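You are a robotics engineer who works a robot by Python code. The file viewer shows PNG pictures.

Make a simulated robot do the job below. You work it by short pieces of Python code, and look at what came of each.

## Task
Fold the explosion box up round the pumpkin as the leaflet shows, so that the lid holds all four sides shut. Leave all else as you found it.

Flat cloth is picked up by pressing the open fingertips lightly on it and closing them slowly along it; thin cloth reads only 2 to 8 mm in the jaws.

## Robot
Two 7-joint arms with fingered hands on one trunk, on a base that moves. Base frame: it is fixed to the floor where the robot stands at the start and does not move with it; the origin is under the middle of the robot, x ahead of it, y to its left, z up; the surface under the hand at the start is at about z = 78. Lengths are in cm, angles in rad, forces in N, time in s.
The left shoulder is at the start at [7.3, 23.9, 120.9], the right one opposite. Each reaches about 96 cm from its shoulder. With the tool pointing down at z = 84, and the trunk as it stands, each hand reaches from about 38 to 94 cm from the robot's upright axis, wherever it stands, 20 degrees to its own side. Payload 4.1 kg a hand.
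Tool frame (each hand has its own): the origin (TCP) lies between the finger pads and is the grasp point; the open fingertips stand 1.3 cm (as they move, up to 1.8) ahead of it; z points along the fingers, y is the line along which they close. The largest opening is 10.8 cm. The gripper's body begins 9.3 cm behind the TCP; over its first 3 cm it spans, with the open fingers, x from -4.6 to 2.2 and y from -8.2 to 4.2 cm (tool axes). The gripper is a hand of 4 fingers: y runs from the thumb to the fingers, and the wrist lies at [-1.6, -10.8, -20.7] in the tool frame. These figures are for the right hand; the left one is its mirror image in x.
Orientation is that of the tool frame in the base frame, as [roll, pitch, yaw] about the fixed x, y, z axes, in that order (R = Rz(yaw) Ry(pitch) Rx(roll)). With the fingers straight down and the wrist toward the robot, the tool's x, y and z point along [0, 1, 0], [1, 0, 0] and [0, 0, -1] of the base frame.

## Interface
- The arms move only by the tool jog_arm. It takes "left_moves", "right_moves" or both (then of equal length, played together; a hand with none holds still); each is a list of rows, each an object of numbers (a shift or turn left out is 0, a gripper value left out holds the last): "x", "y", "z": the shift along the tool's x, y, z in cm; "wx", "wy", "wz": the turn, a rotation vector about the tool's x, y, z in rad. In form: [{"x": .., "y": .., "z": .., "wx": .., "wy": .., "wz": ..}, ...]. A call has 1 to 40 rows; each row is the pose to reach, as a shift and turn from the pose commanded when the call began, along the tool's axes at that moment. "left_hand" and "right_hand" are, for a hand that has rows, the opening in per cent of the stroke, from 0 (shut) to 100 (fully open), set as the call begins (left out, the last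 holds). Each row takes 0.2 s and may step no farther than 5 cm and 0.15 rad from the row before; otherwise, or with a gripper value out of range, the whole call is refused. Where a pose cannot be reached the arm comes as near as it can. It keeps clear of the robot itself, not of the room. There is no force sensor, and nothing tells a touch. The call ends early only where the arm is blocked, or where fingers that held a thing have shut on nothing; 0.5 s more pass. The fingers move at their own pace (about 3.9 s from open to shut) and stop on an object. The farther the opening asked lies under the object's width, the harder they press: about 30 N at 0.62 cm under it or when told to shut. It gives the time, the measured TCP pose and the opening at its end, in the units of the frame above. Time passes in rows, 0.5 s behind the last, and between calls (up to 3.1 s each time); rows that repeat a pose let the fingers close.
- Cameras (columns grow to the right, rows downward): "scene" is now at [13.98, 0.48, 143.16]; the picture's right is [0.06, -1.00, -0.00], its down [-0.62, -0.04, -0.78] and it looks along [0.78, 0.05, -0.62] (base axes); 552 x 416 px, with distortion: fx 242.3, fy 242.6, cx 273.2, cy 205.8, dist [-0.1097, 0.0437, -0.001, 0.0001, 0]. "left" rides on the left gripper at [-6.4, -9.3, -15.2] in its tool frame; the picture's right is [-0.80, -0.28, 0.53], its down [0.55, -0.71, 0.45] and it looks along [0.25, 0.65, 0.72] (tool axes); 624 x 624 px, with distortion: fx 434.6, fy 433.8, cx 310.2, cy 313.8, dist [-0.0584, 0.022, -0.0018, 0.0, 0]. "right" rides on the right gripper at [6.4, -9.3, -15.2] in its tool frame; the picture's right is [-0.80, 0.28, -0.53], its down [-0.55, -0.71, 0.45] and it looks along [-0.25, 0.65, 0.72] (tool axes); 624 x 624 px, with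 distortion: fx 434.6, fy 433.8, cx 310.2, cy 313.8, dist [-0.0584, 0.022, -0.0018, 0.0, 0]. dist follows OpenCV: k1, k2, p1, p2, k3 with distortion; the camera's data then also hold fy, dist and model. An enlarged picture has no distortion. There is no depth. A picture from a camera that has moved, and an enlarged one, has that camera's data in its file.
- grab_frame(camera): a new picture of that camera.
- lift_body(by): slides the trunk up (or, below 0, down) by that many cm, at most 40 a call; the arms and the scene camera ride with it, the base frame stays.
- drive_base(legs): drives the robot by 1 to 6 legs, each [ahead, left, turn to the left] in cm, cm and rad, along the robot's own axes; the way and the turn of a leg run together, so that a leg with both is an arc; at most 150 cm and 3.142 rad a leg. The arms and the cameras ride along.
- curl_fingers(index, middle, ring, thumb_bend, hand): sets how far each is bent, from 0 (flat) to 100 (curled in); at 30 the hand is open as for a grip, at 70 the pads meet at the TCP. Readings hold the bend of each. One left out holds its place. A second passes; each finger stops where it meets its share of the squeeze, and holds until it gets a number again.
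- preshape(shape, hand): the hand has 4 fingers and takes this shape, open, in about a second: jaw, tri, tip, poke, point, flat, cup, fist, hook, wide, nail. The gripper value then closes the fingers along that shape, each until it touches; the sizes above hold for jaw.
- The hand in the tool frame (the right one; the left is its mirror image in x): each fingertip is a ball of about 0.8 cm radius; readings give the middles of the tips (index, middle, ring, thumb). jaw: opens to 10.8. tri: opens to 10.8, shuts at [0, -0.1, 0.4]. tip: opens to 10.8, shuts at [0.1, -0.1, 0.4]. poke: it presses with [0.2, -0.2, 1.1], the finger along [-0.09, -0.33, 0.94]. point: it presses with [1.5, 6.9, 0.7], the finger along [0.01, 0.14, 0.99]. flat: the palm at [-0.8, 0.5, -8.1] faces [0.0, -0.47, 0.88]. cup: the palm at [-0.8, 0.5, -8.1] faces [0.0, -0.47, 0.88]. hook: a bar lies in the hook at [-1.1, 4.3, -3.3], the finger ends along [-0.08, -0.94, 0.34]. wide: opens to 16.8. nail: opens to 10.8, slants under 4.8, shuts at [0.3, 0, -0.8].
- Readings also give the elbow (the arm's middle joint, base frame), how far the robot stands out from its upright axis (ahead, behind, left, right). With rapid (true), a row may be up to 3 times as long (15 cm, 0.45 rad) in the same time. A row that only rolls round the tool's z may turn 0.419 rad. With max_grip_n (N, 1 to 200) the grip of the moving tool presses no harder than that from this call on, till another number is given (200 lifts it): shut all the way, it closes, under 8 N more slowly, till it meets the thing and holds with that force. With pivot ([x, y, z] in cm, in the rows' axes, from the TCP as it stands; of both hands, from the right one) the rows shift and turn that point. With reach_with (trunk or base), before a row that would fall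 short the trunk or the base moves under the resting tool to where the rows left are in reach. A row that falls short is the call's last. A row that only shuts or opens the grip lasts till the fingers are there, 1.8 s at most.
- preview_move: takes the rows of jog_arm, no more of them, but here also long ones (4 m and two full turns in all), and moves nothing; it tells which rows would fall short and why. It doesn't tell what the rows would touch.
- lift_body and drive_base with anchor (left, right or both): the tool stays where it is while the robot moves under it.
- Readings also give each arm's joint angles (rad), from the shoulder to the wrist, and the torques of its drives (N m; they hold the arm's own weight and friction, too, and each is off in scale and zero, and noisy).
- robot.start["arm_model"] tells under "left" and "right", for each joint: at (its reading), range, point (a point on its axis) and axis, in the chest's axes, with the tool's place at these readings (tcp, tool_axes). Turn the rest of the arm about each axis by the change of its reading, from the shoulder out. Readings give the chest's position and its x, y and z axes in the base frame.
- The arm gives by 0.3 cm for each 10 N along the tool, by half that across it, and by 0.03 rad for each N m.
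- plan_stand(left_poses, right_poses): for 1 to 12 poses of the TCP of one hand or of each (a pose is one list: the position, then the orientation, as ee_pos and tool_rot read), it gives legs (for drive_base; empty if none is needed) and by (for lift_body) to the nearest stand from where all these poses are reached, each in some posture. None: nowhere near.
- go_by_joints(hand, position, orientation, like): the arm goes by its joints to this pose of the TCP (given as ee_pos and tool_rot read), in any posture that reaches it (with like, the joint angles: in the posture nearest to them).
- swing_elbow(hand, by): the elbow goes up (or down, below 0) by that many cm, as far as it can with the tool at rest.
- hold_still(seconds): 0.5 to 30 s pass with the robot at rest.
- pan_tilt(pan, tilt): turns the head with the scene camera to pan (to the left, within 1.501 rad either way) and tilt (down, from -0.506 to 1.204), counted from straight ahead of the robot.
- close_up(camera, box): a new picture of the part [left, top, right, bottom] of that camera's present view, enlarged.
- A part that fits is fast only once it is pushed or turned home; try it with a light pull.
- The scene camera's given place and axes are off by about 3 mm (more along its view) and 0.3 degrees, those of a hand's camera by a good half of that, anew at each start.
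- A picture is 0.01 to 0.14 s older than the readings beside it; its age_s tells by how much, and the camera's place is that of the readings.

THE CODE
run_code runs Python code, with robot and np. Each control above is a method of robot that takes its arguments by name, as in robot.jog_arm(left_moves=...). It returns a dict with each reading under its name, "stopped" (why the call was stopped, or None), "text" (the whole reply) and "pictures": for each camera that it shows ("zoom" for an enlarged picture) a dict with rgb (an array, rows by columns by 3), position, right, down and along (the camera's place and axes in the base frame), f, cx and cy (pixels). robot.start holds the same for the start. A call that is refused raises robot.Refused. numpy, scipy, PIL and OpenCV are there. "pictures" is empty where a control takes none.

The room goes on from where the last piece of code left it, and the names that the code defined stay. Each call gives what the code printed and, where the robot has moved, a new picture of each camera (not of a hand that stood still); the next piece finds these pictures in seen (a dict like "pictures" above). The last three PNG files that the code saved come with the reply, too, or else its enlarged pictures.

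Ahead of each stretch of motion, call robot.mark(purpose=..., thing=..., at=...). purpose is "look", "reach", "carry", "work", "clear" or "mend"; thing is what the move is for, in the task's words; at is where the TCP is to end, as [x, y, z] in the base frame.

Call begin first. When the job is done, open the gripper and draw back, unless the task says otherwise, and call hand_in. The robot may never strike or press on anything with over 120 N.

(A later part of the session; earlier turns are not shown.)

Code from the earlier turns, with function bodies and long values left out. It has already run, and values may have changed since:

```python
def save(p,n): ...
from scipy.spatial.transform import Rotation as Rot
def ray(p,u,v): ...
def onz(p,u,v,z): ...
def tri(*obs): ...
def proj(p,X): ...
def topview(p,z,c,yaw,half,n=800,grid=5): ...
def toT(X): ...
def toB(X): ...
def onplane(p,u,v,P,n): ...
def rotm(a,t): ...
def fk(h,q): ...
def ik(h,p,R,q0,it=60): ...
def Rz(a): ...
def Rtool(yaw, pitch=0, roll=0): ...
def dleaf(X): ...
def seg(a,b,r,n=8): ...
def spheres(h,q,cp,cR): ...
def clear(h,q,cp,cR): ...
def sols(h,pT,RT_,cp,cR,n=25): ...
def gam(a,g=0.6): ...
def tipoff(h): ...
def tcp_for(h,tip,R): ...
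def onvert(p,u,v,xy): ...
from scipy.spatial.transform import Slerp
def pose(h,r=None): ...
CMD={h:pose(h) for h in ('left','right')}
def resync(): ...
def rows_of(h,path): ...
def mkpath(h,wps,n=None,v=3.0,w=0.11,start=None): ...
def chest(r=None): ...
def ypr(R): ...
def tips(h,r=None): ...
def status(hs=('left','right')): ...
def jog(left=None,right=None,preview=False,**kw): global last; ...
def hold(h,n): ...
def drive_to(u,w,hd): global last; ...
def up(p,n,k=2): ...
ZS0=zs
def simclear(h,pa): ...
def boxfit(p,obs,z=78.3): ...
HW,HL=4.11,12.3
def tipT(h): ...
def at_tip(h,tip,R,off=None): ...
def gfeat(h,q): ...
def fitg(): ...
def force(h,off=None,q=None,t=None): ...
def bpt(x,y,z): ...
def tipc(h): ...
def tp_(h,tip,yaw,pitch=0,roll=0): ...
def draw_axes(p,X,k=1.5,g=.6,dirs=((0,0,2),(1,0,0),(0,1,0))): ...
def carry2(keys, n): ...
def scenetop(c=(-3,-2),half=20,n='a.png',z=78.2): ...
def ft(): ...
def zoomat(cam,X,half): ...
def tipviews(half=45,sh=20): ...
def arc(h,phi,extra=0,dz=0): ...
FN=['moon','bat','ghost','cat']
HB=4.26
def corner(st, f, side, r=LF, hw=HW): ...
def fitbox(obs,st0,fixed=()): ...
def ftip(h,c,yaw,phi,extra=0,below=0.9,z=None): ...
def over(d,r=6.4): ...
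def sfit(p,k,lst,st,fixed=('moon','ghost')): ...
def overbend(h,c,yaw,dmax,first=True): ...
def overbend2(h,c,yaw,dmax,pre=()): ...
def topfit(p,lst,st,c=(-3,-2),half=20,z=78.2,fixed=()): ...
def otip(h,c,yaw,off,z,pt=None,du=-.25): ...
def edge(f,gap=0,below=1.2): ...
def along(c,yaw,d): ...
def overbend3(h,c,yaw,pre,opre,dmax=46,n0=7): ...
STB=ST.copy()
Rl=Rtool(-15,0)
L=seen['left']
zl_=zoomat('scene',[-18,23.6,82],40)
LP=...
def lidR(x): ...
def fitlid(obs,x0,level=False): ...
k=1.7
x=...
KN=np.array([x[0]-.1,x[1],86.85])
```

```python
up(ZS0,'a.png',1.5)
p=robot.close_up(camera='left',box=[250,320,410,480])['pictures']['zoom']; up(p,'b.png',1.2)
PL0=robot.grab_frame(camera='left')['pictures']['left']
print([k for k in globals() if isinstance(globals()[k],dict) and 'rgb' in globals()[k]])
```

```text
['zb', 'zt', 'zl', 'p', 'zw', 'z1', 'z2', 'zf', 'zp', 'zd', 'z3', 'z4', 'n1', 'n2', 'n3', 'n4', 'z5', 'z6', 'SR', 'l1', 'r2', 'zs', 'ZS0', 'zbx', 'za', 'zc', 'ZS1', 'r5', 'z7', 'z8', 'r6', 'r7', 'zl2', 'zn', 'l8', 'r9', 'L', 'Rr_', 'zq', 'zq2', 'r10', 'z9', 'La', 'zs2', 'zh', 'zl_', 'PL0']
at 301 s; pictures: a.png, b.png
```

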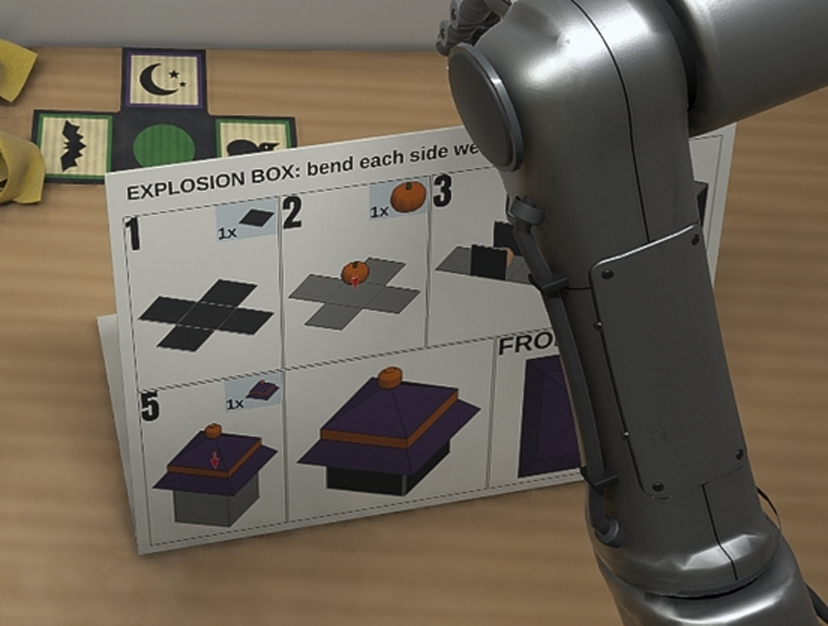

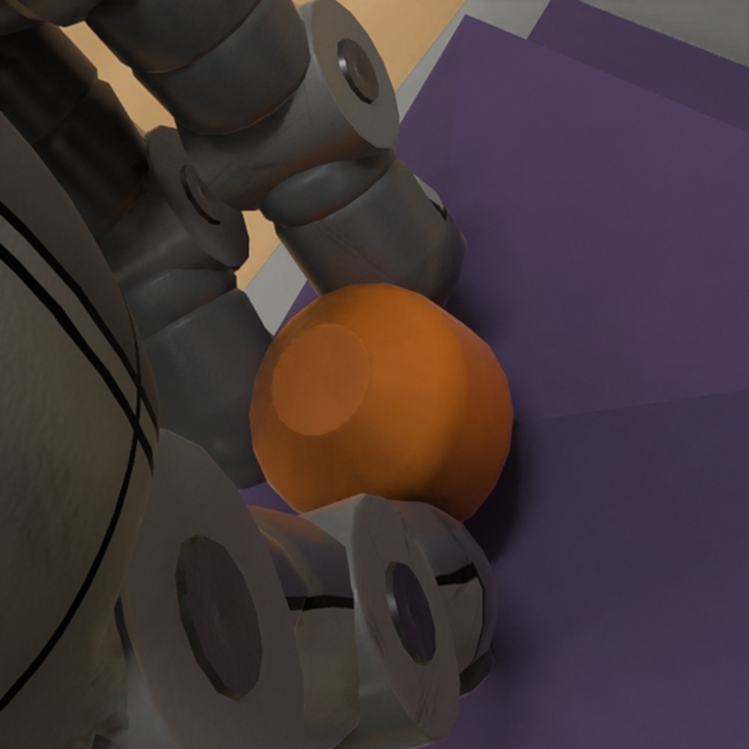

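```python
obs=[(PL0,n,(x/1.5,y/1.5)) for n,(x,y) in dict(r_nr=(853,595),r_fr=(555,478),b_nr=(763,584),b_fr=(526,486),b_nl=(606,878)).items()]
x=fitlid(obs,[-17.8,23.8,78.7,18,0,0])
robot.mark(purpose='carry',thing='lid',at=list(toB([-3.4,-2.7,91.0])))
p0,R0=CMD['left']
pa=mkpath('left',[(p0+[0,0,4.0],R0)],n=7)
jog(left=pa); status(['left'])
PL1=robot.grab_frame(camera='left')['pictures']['left']; up(PL1,'a.png',1.5)
```

```text
lid [-18.14  23.56  78.65  17.56  -0.54  -0.52] bias [0. 0. 0.] cost 0.4
t 303.4 stopped None chest [-58.57  -3.35 135.3 ] head 0.5
left p [-17.75  23.9   90.72] err [ 0.13  0.05 -0.13] ypr [-15.52   0.32  -0.17] w 1.12 tri [67.0, 71.0, 100.0, 62.0] 
   q [ 0.5   1.32 -1.51  2.32 -0.15 -0.89  1.55] elbow [-40.54  56.26 125.83] clr leaf 66.1 wall 40.6 
   tips [[-0.92, 1.17, 0.37], [0.89, 0.62, 0.4], [2.84, -0.34, -7.14], [0.14, -1.94, 0.31]] tq [9.54, 12.37, 6.85, 5.77, -1.24, 0.05, -0.03]
at 303 s; pictures: scene, left, a.png
```

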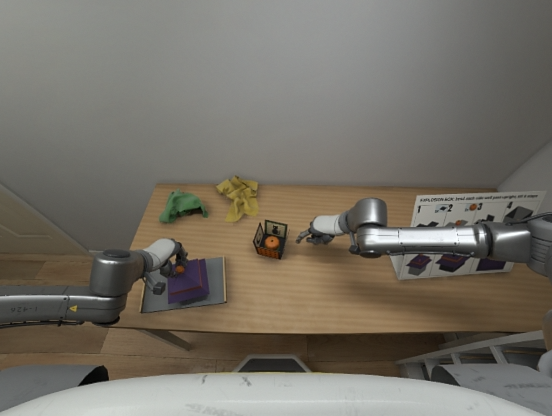

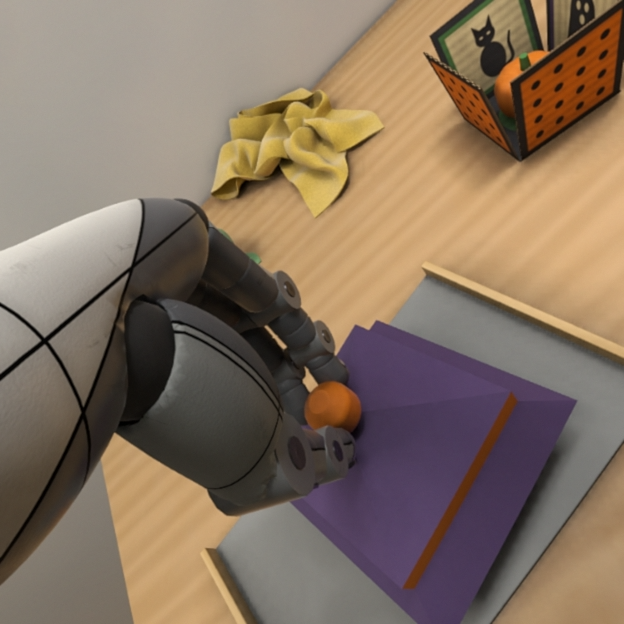

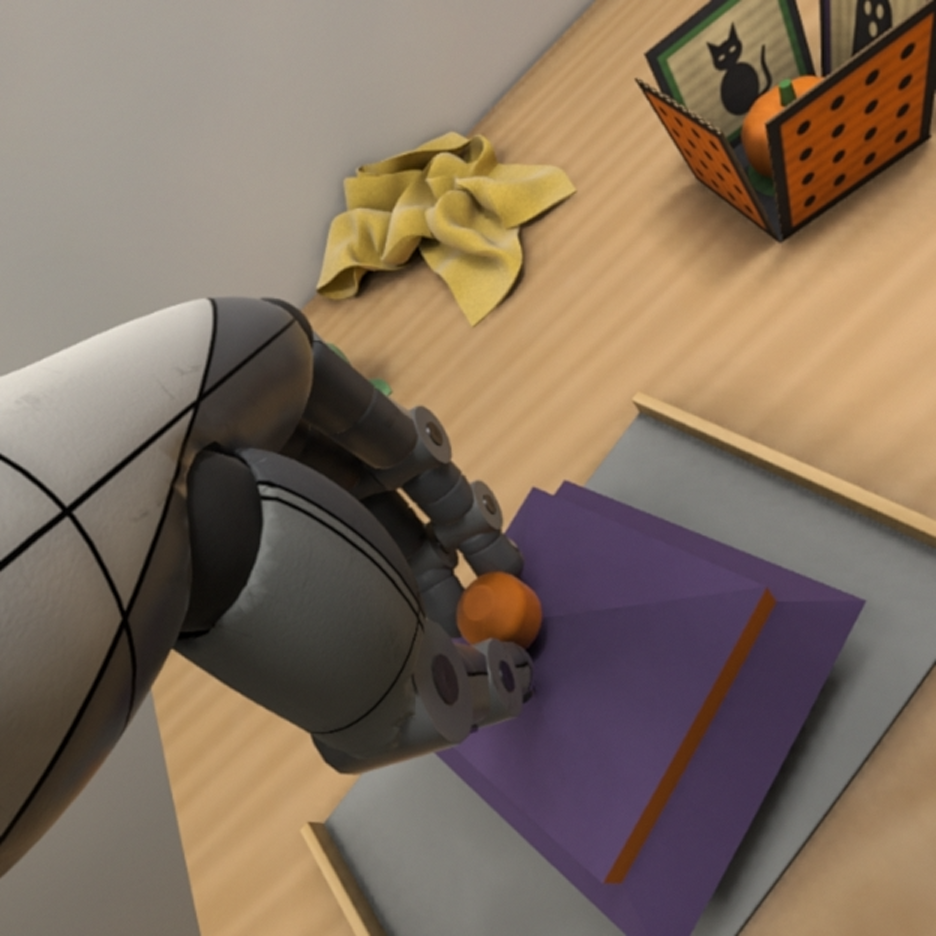

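```python
obs=[(PL1,n,(x/1.5,y/1.5)) for n,(x,y) in dict(r_nr=(865,601),r_fr=(566,480),b_nr=(769,588),b_fr=(533,487),b_nl=(606,882)).items()]
x=fitlid(obs,[-17.8,23.8,82.7,18,0,0])
pm,Rm=pose('left')
LH=(Rm.T@(x[:3]-pm),Rm.T@lidR(x)); print(LH[0])
def hand_for(lp,lR,LH_=None):
    a,b=LH_ or LH
    R=lR@b.T; return np.array(lp)-R@a,R
pt,Rt=hand_for([-3.43,-2.66,88.0],lidR([0,0,0,-14.84,0,0])); print(pt,Rt)
p0,R0=CMD['left']
Rmid=Slerp([0,1],Rot.from_matrix([R0,Rt]))([0.25,0.6]).as_matrix()
paL=mkpath('left',[((-16,20.5,95.5),Rmid[0]),((-10.5,10.5,97.0),Rmid[1]),(pt,Rt)],v=1.8)
print(len(paL))
jog(left=paL,preview=True)
```

```text
lid [-18.45  23.58  82.66  16.44   1.44  -0.75] bias [-0. -0.  0.] cost 0.9
[-0.47 -0.63  8.06]
[-2.89 -2.8  96.08] [[ 0.73  0.68  0.03]
 [ 0.68 -0.73  0.  ]
 [ 0.02  0.02 -1.  ]]
22
every row is in reach
left fingertips at the last pose, as now bent (base frame): [[77.7, -5.0, 95.6], [77.7, -3.1, 95.6], [77.1, -1.1, 103.1], [75.1, -3.1, 95.7]]
at 303 s; pictures: scene
```

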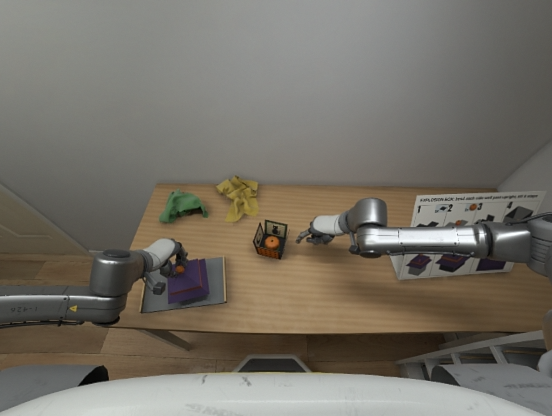

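```python
pm,Rm=pose('left'); p0,R0=CMD['left']
dR=R0@Rm.T   # command minus measured
ptc=pt+np.array([-0.15,0,0.2]); Rtc=Rt@(Rm.T@R0)
Rmid=Slerp([0,1],Rot.from_matrix([R0,Rtc]))([0.25,0.6]).as_matrix()
paL=mkpath('left',[((-16,20.5,95.5),Rmid[0]),((-10.5,10.5,97.0),Rmid[1]),(ptc,Rtc)],v=1.8)
jog(left=paL); status(['left'])
PL2=robot.grab_frame(camera='left')['pictures']['left']; up(PL2,'a.png',1.5)
ZR2=zoomat('right',[-3.4,-2.7,87],170); up(ZR2,'b.png',1.5)
ZS2=zoomat('scene',[-3.4,-2.7,86],48); up(ZS2,'c.png',2)
```

```text
t 309.0 stopped None chest [-58.39  -3.47 135.35] head 0.5
left p [-2.96 -2.67 96.26] err [ 0.08  0.13 -0.02] ypr [-46.46   1.01   1.38] w 1.07 tri [67.0, 70.0, 100.0, 61.0] 
   q [ 1.1   0.74 -1.59  2.02  0.47 -0.86  1.08] elbow [-18.36  38.52 124.98] clr leaf 37.6 wall 25.7 
   tips [[-0.92, 1.17, 0.37], [0.89, 0.62, 0.4], [2.84, -0.34, -7.14], [0.14, -1.94, 0.31]] tq [19.77, 6.01, 10.39, 3.64, -1.29, 0.34, 0.01]
at 309 s; pictures: scene, left, a.png, b.png, c.png
```

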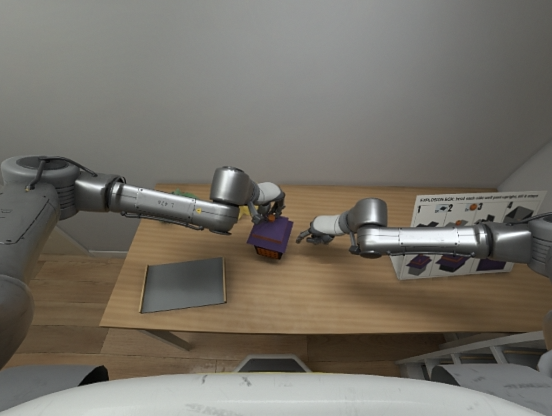

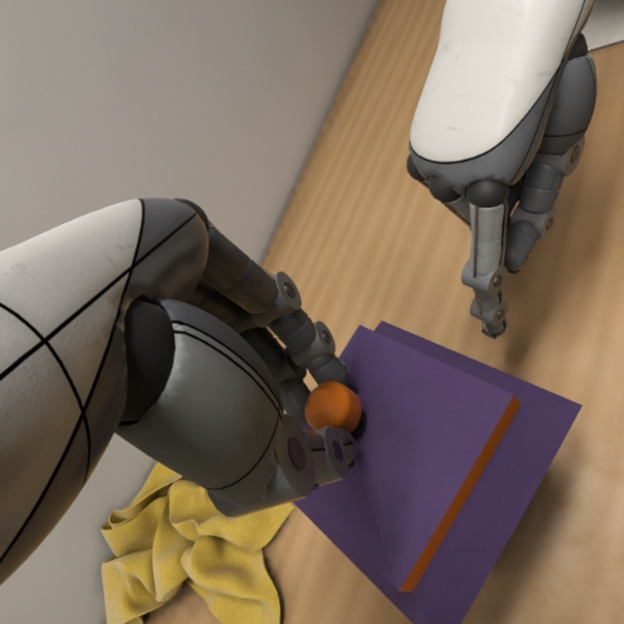

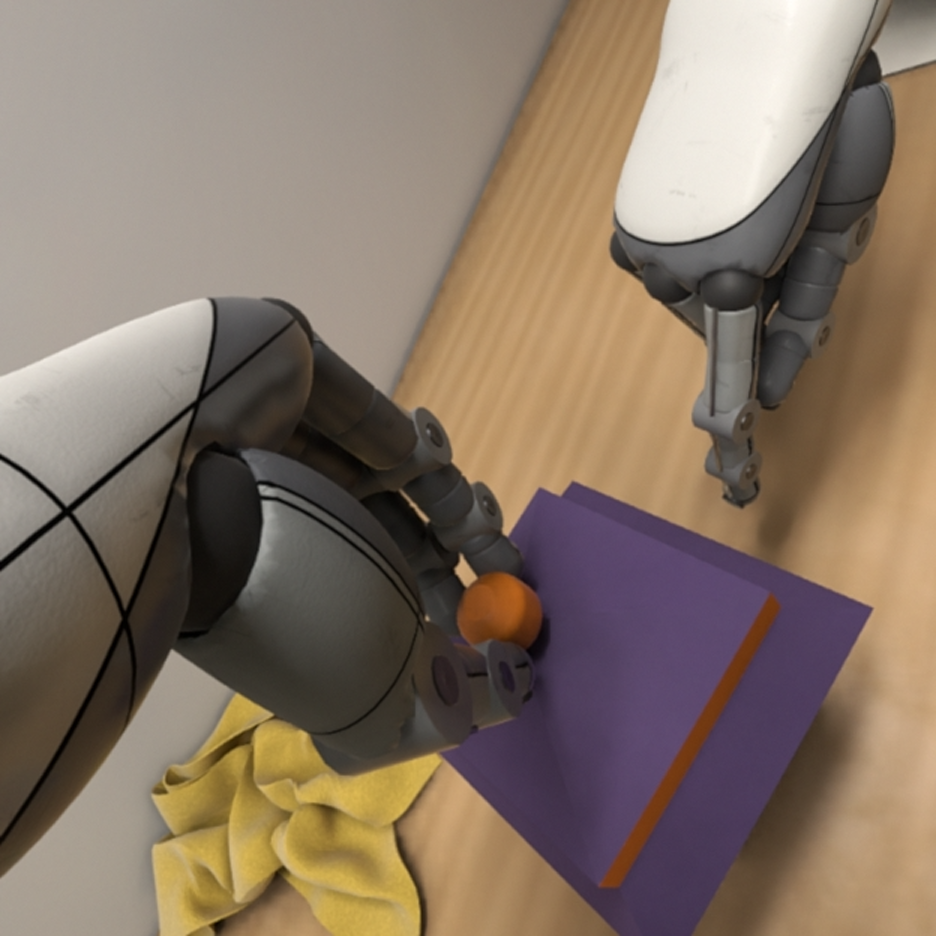

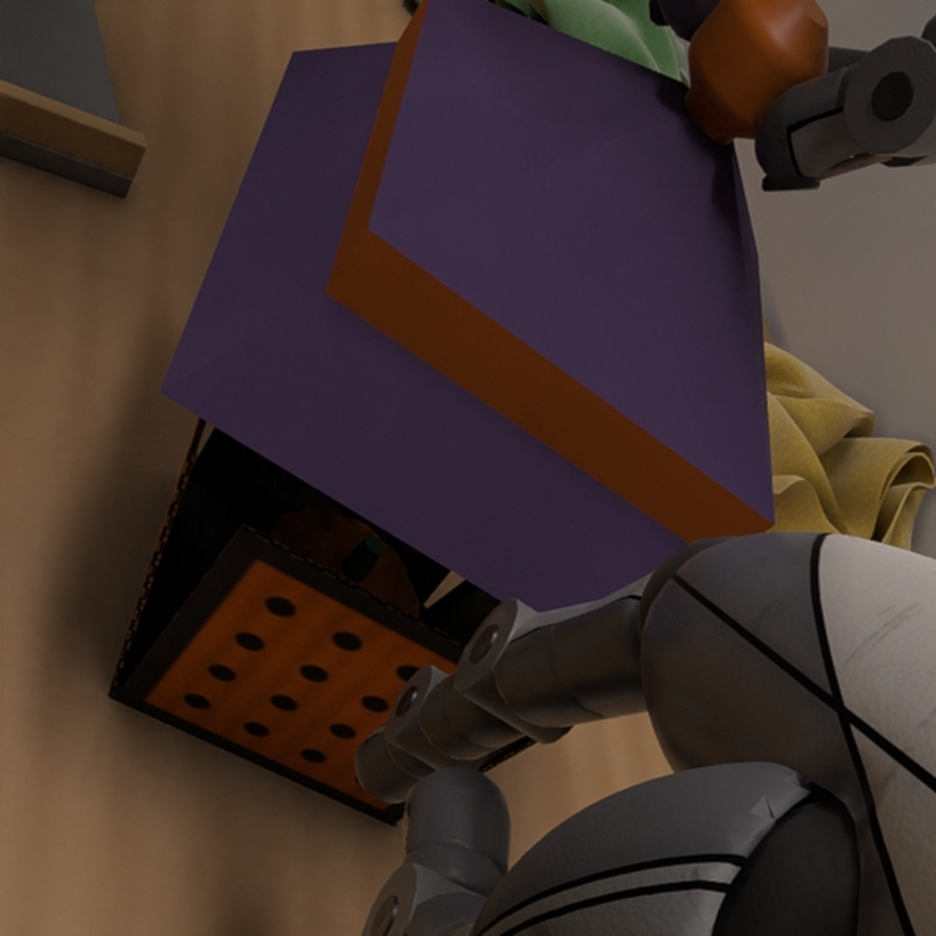

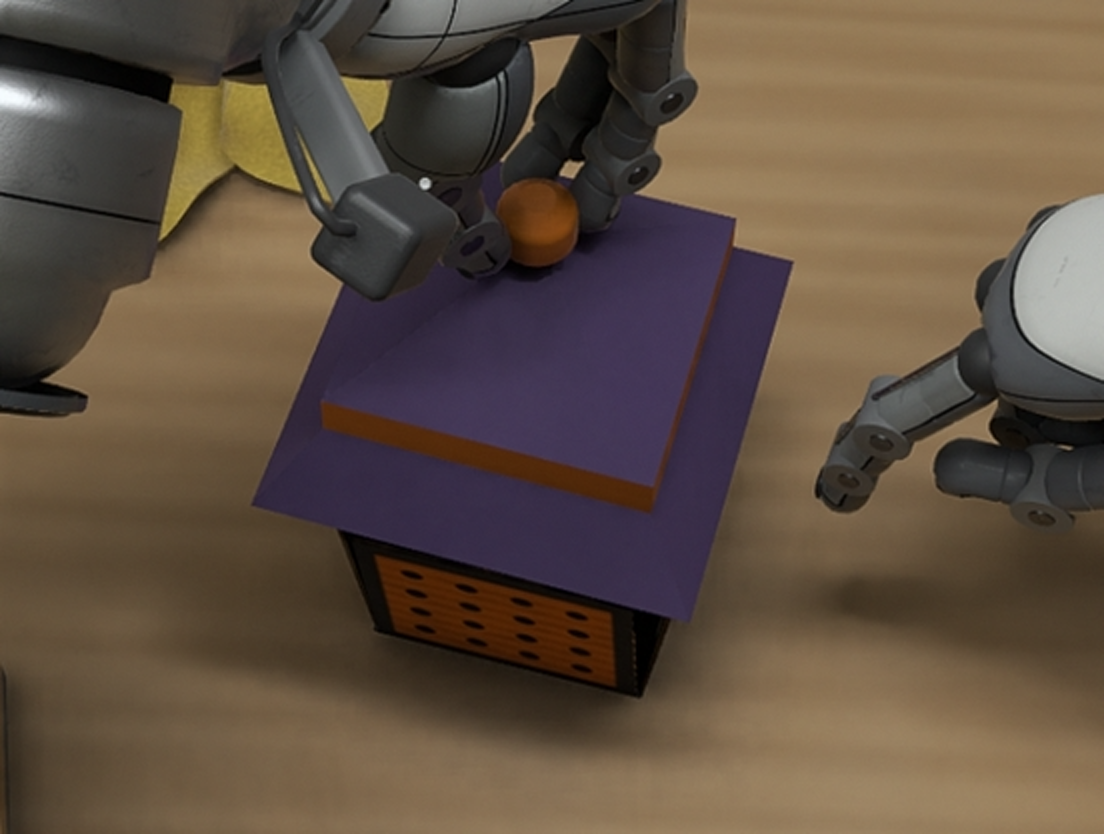

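```python
print(FN,HW,HB)
def O(p,k,d): return [(p,n,((x+0.5)/k-0.5,(y+0.5)/k-0.5)) for n,(x,y) in d.items()]
oL=O(PL2,1.5,dict(r_nr=(872,607),r_fr=(573,481),b_nr=(773,594),b_fr=(539,487),b_nl=(600,885)))
oR=O(ZR2,1.5,dict(r_nr=(160,391),r_nl=(293,51),b_nr=(368,228),b_fr=(773,524)))
oS=O(ZS2,2,dict(r_nl=(251,504),r_nr=(691,622),r_fr=(793,261),b_nl=(322,400),b_nr=(655,487),b_fr=(736,218)))
x0=[-3.4,-2.7,88,-15,0,0]
for o in (oL,oR,oS,oL+oR+oS): x=fitlid(o,x0)
for f in FN:
    for s in (-1,1):
        print(f,s,corner(STB,f,s,0,HB),corner(STB,f,s,8.05,HW), proj(ZR2,toB([corner(STB,f,s,0,HB),corner(STB,f,s,8.05,HW)])).ravel()*1.5, proj(ZS2,toB(corner(STB,f,s,0,HB)))*2)
```

```text
['moon', 'bat', 'ghost', 'cat'] 4.11 4.26
lid [ -3.67  -2.49  88.32 -15.75   1.21   0.35] bias [-0. -0. -0.] cost 1.3
lid [ -3.79  -2.51  88.42 -15.51   1.72   0.78] bias [-0.  0. -0.] cost 0.4
lid [ -3.56  -2.13  88.19 -15.36   2.     1.34] bias [-0.  0. -0.] cost 1.2
lid [ -3.69  -2.35  88.36 -15.56   1.66   0.92] bias [-0.02 -0.1   0.05 -0.06 -0.1   0.03  0.08  0.2  -0.08] cost 7.8
moon -1 [ 1.77  0.34 78.25] [ 1.91  1.48 86.22] [427.32 601.61 586.34 400.4 ] [[461.22 400.28]]
moon 1 [-6.47  2.52 78.25] [-6.03  3.59 86.22] [185.15 469.   326.74 226.82] [[382.85 627.85]]
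bat -1 [-6.47  2.52 78.25] [-7.67  2.69 86.21] [185.15 469.   269.45 223.44] [[382.85 627.85]]
bat 1 [-8.65 -5.71 78.25] [-9.77 -5.26 86.21] [114.19 687.69 198.35 445.33] [[649.63 694.77]]
ghost -1 [-8.65 -5.71 78.25] [-8.76 -6.72 86.24] [114.19 687.69 248.77 516.5 ] [[649.63 694.77]]
ghost 1 [-0.42 -7.89 78.25] [-0.82 -8.83 86.24] [397.51 817.26 575.21 693.73] [[713.99 459.81]]
cat -1 [-0.42 -7.89 78.25] [ 0.81 -8.06 86.21] [397.51 817.26 621.99 682.24] [[713.99 459.81]]
cat 1 [ 1.77  0.34 78.25] [ 2.92 -0.12 86.21] [427.32 601.61 624.38 456.38] [[461.22 400.28]]
at 309 s; pictures: none, as the robot has not moved
```

```python
def lidmove(xc,lp,yaw):
    # new command that takes the lid from xc to level at lp
    pm,Rm=pose('left'); p0,R0=CMD['left']
    dR=lidR([0,0,0,yaw,0,0])@lidR(xc).T
    pn=np.array(lp)+dR@(pm-np.array(xc[:3]))
    return p0+(pn-pm),dR@R0
xc=np.array([-3.72,-2.43,88.36,-15.55,1.66,0.8])
tgt=lidmove(xc,[-3.43,-2.67,86.55],-14.84); print(tgt[0],CMD['left'][0])
jog(left=mkpath('left',[tgt],n=6)); status(['left'])
def looks():
    global PL2,ZR2,ZS2
    PL2=robot.grab_frame(camera='left')['pictures']['left']; up(PL2,'a.png',1.5)
    ZR2=zoomat('right',[-3.4,-2.7,86],170); up(ZR2,'b.png',1.5)
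    ZS2=zoomat('scene',[-3.4,-2.7,85],48); up(ZS2,'c.png',2)
looks(); print(force('left',[0,0,0]))
```

```text
[-2.94 -2.86 94.49] [-3.04 -2.8  96.28]
t 310.7 stopped None chest [-58.4   -3.47 135.39] head 0.5
left p [-2.94 -2.91 94.3 ] err [-0.   -0.05 -0.19] ypr [-45.89   2.73   1.43] w 1.07 tri [67.0, 70.0, 100.0, 61.0] 
   q [ 1.05  0.73 -1.6   1.98  0.38 -0.83  1.11] elbow [-19.17  38.55 123.05] clr leaf 37.8 wall 25.8 
   tips [[-0.92, 1.17, 0.37], [0.89, 0.62, 0.4], [2.84, -0.34, -7.14], [0.14, -1.94, 0.31]] tq [19.41, 5.48, 10.41, 4.01, -1.3, 0.35, 0.01]
[-0.95  1.43  1.33]
at 311 s; pictures: scene, left, a.png, b.png, c.png
```

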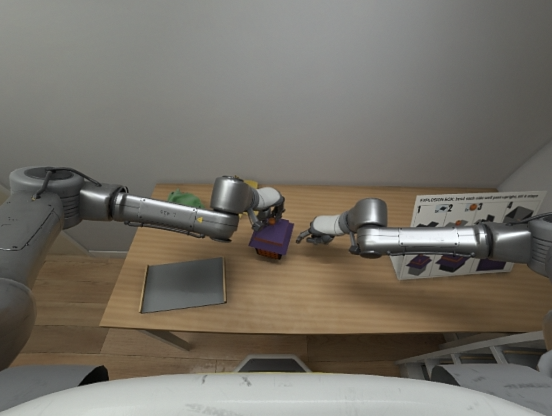

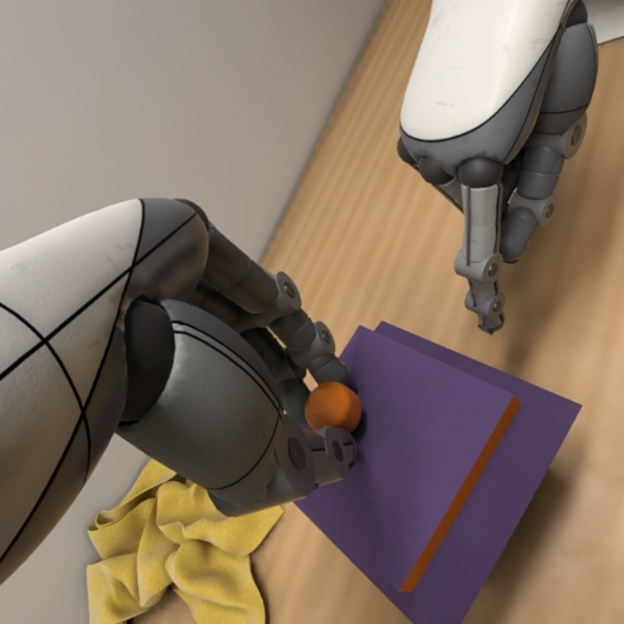

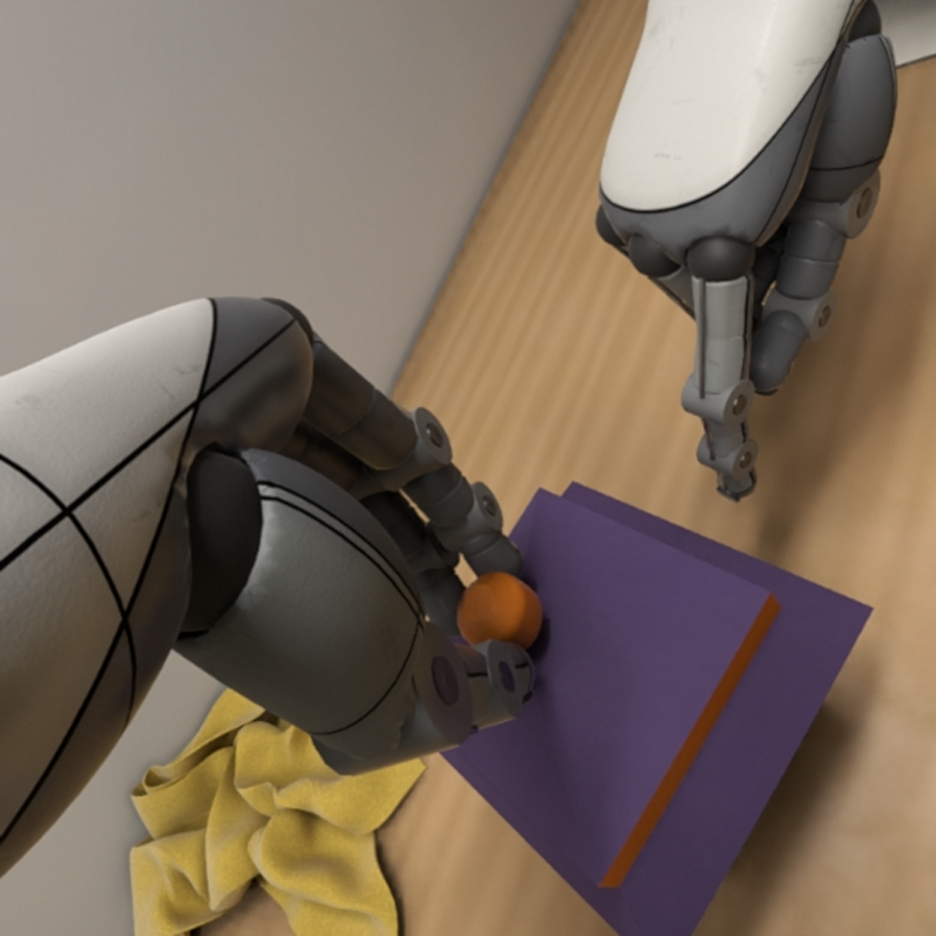

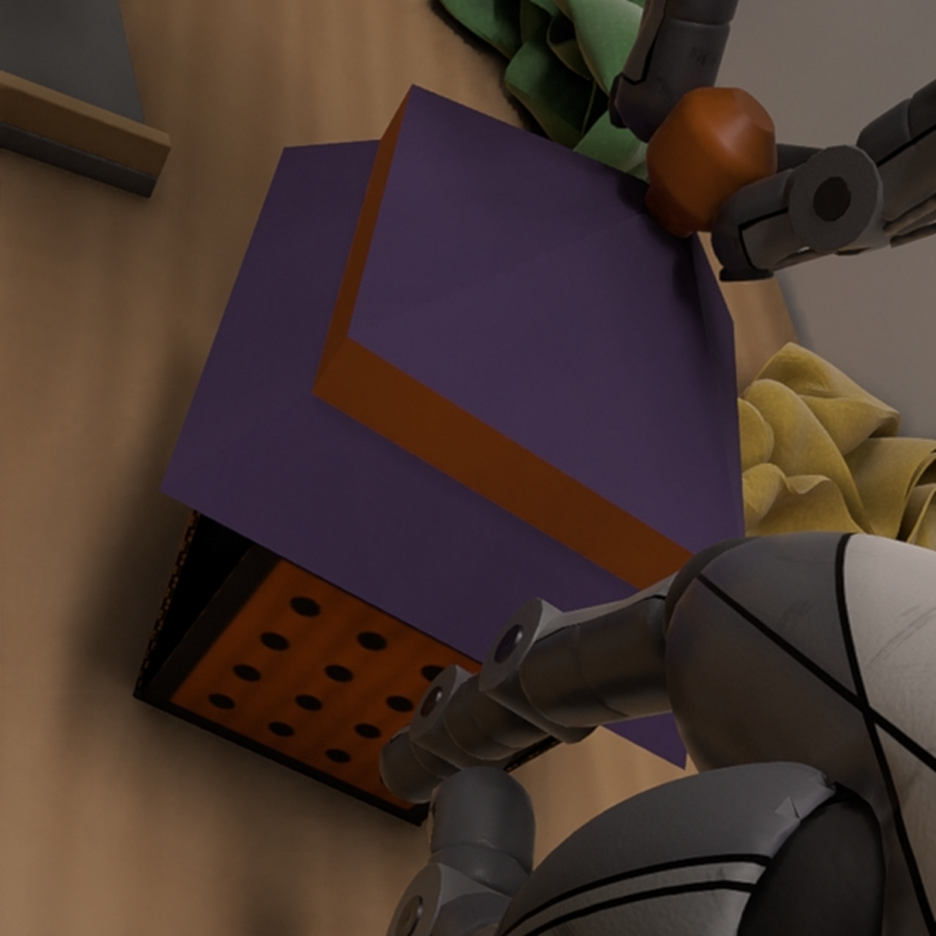

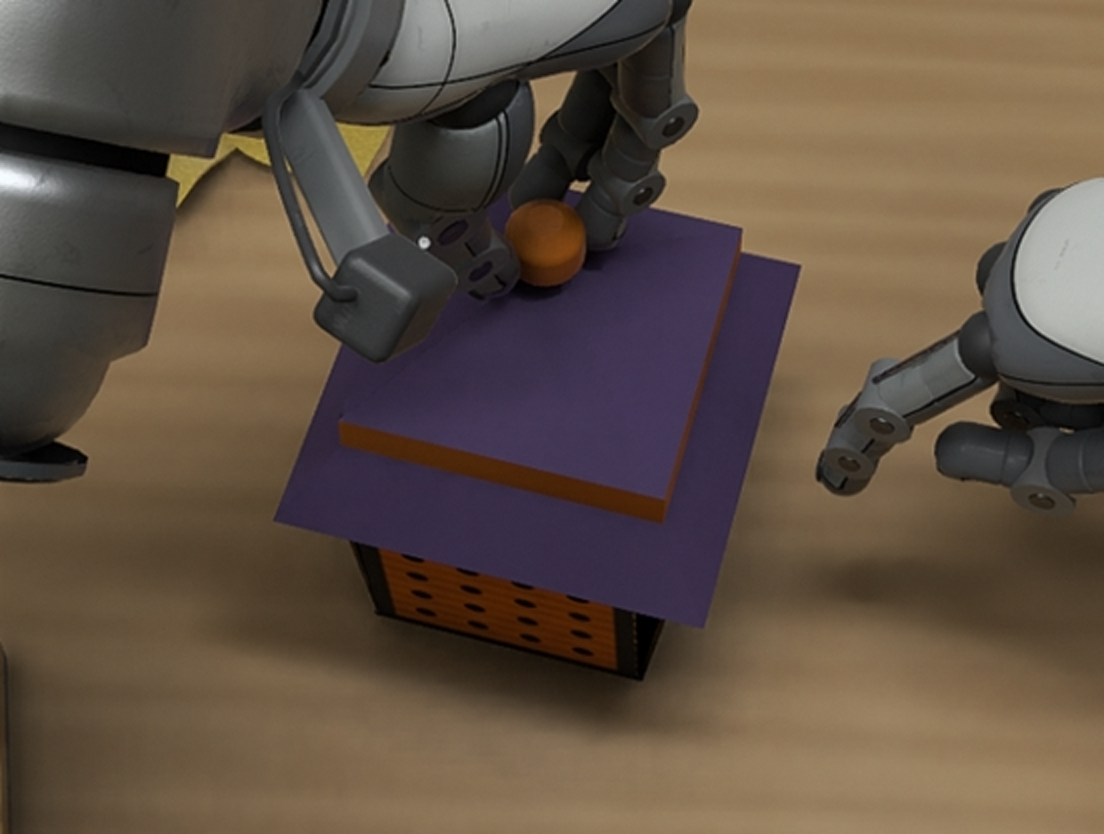

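```python
oL=O(PL2,1.5,dict(r_nr=(872,607),r_fr=(573,481),b_nr=(773,594),b_fr=(539,487),b_nl=(600,885)))
oR=O(ZR2,1.5,dict(r_nr=(162,491),r_nl=(284,147),r_fr=(685,769),b_nr=(348,335),b_nl=(413,84),b_fl=(734,322)))
oS=O(ZS2,2,dict(r_nl=(273,520),r_nr=(705,628),r_fr=(801,265),b_nl=(340,420),b_nr=(666,500),b_fr=(742,228)))
x0=[-3.4,-2.7,86,-15,0,0]
for o in (oL,oR,oS,oL+oR+oS): x=fitlid(o,x0)
# box bottom outer corners
for p,k,pts in ((ZR2,1.5,[(134,696),(421,826)]),(ZS2,2,[(376,614),(643,680)])):
    P=np.array([toT(onz(p,(a+.5)/k-.5,(b+.5)/k-.5,78.1)) for a,b in pts]); d=P[1]-P[0]; L_=np.linalg.norm(d); n=np.array([-d[1],d[0],0])/L_
    print(P,L_,np.degrees(np.arctan2(d[1],d[0])),P.mean(0)+n*L_/2)
```

```text
lid [ -3.61  -2.86  86.48 -15.17  -0.51  -0.58] bias [ 0. -0. -0.] cost 1.3
lid [ -3.56  -2.98  86.64 -15.     0.09  -0.3 ] bias [0. 0. 0.] cost 0.6
lid [ -3.36  -2.5   86.35 -14.84   0.33   0.33] bias [-0. -0.  0.] cost 1.8
lid [ -3.53  -2.76  86.54 -15.04  -0.    -0.14] bias [-0.11 -0.07  0.01  0.01 -0.16  0.06  0.1   0.23 -0.07] cost 9.5
[[-8.73 -5.89 78.1 ]
 [-0.4  -8.09 78.1 ]] 8.619279015556032 -14.792118331265154 [-3.47 -2.82 78.1 ]
[[-6.51  2.79 78.1 ]
 [-8.66 -5.48 78.1 ]] 8.543550037625605 -104.61000665557275 [-3.45 -2.43 78.1 ]
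at 311 s; pictures: none, as the robot has not moved
```

```python
p0,R0=CMD['left']; F0=force('left',[0,0,0])
jog(left=mkpath('left',[(p0+[0.02,0.1,-0.5],R0),(p0+[0.02,0.1,-2.2],R0)],n=8)); status(['left'])
looks(); print(force('left',[0,0,0])-F0)
```

```text
t 312.8 stopped None chest [-58.4   -3.47 135.39] head 0.5
left p [-2.77 -2.73 92.26] err [ 0.15  0.03 -0.03] ypr [-45.89   2.73   1.43] w 1.08 tri [67.0, 70.0, 100.0, 62.0] 
   q [ 1.01  0.71 -1.6   1.93  0.34 -0.8   1.1 ] elbow [-19.82  38.34 121.47] clr leaf 37.9 wall 25.8 
   tips [[-0.92, 1.17, 0.37], [0.89, 0.62, 0.4], [2.84, -0.34, -7.14], [0.14, -1.94, 0.31]] tq [19.24, 6.0, 10.0, 4.34, -1.19, 0.24, 0.01]
[ 0.94 -1.24 -0.71]
at 313 s; pictures: scene, left, a.png, b.png, c.png
```

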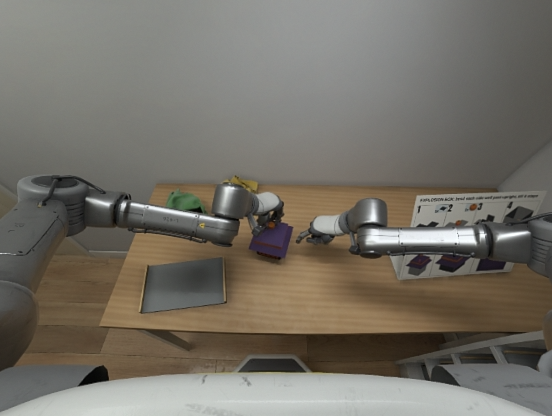

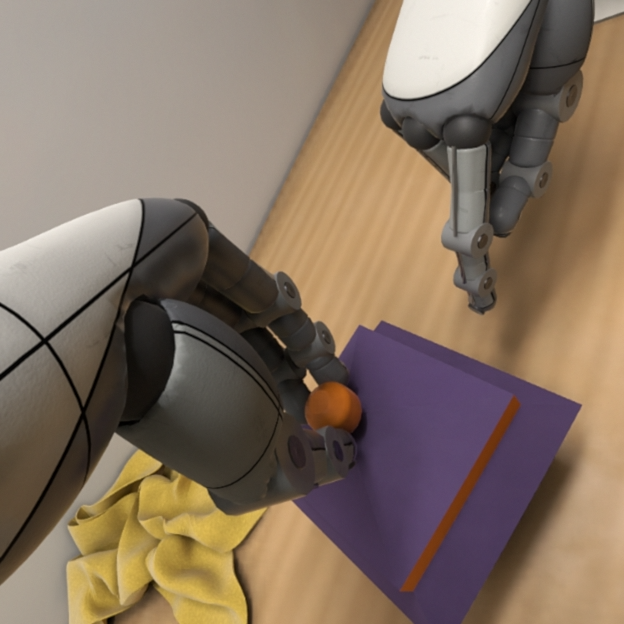

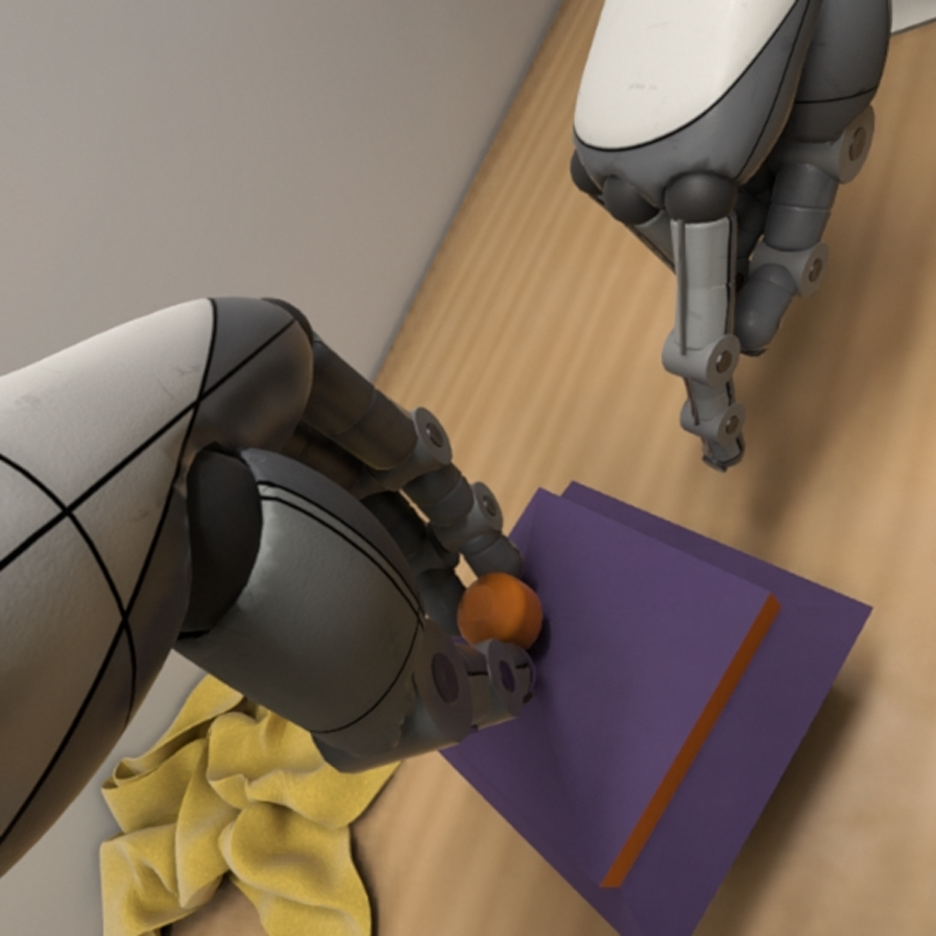

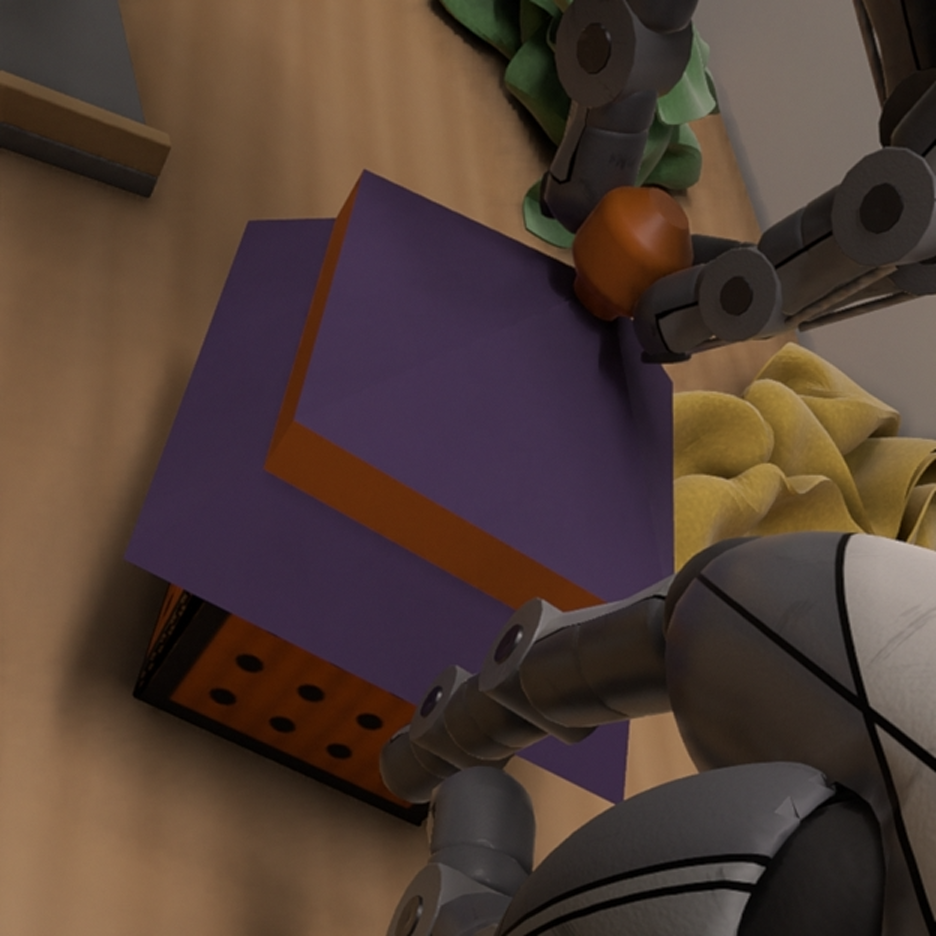

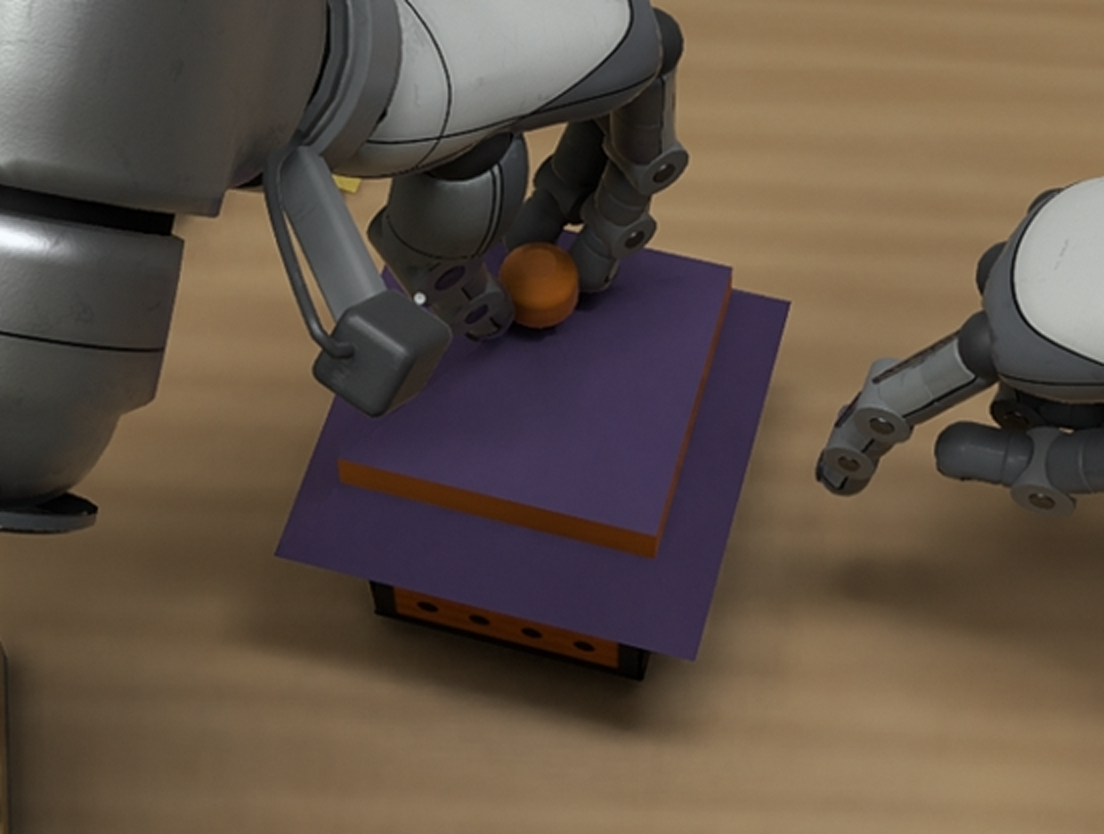

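```python
robot.mark(purpose='work',thing='lid',at=list(toB([-2.9,-2.75,90.4])))
p0,R0=CMD['left']; F1=force('left',[0,0,0])
jog(left=mkpath('left',[(p0+[-0.08,-0.03,-1.7],R0)],n=7)); status(['left'])
looks(); print(force('left',[0,0,0])-F1)
```

```text
t 314.8 stopped None chest [-58.42  -3.48 135.39] head 0.5
left p [-2.9  -2.76 90.62] err [0.1  0.03 0.03] ypr [-45.89   2.73   1.43] w 1.08 tri [66.0, 70.0, 100.0, 62.0] 
   q [ 0.98  0.69 -1.6   1.9   0.31 -0.78  1.09] elbow [-20.47  38.05 120.33] clr leaf 38.0 wall 25.9 
   tips [[-1.22, 1.27, 0.46], [0.99, 0.66, 0.37], [2.84, -0.34, -7.14], [0.14, -1.94, 0.31]] tq [18.5, 5.36, 9.43, 3.96, -1.15, 0.18, -0.01]
[-1.37  1.03  2.24]
at 315 s; pictures: scene, left, a.png, b.png, c.png
```

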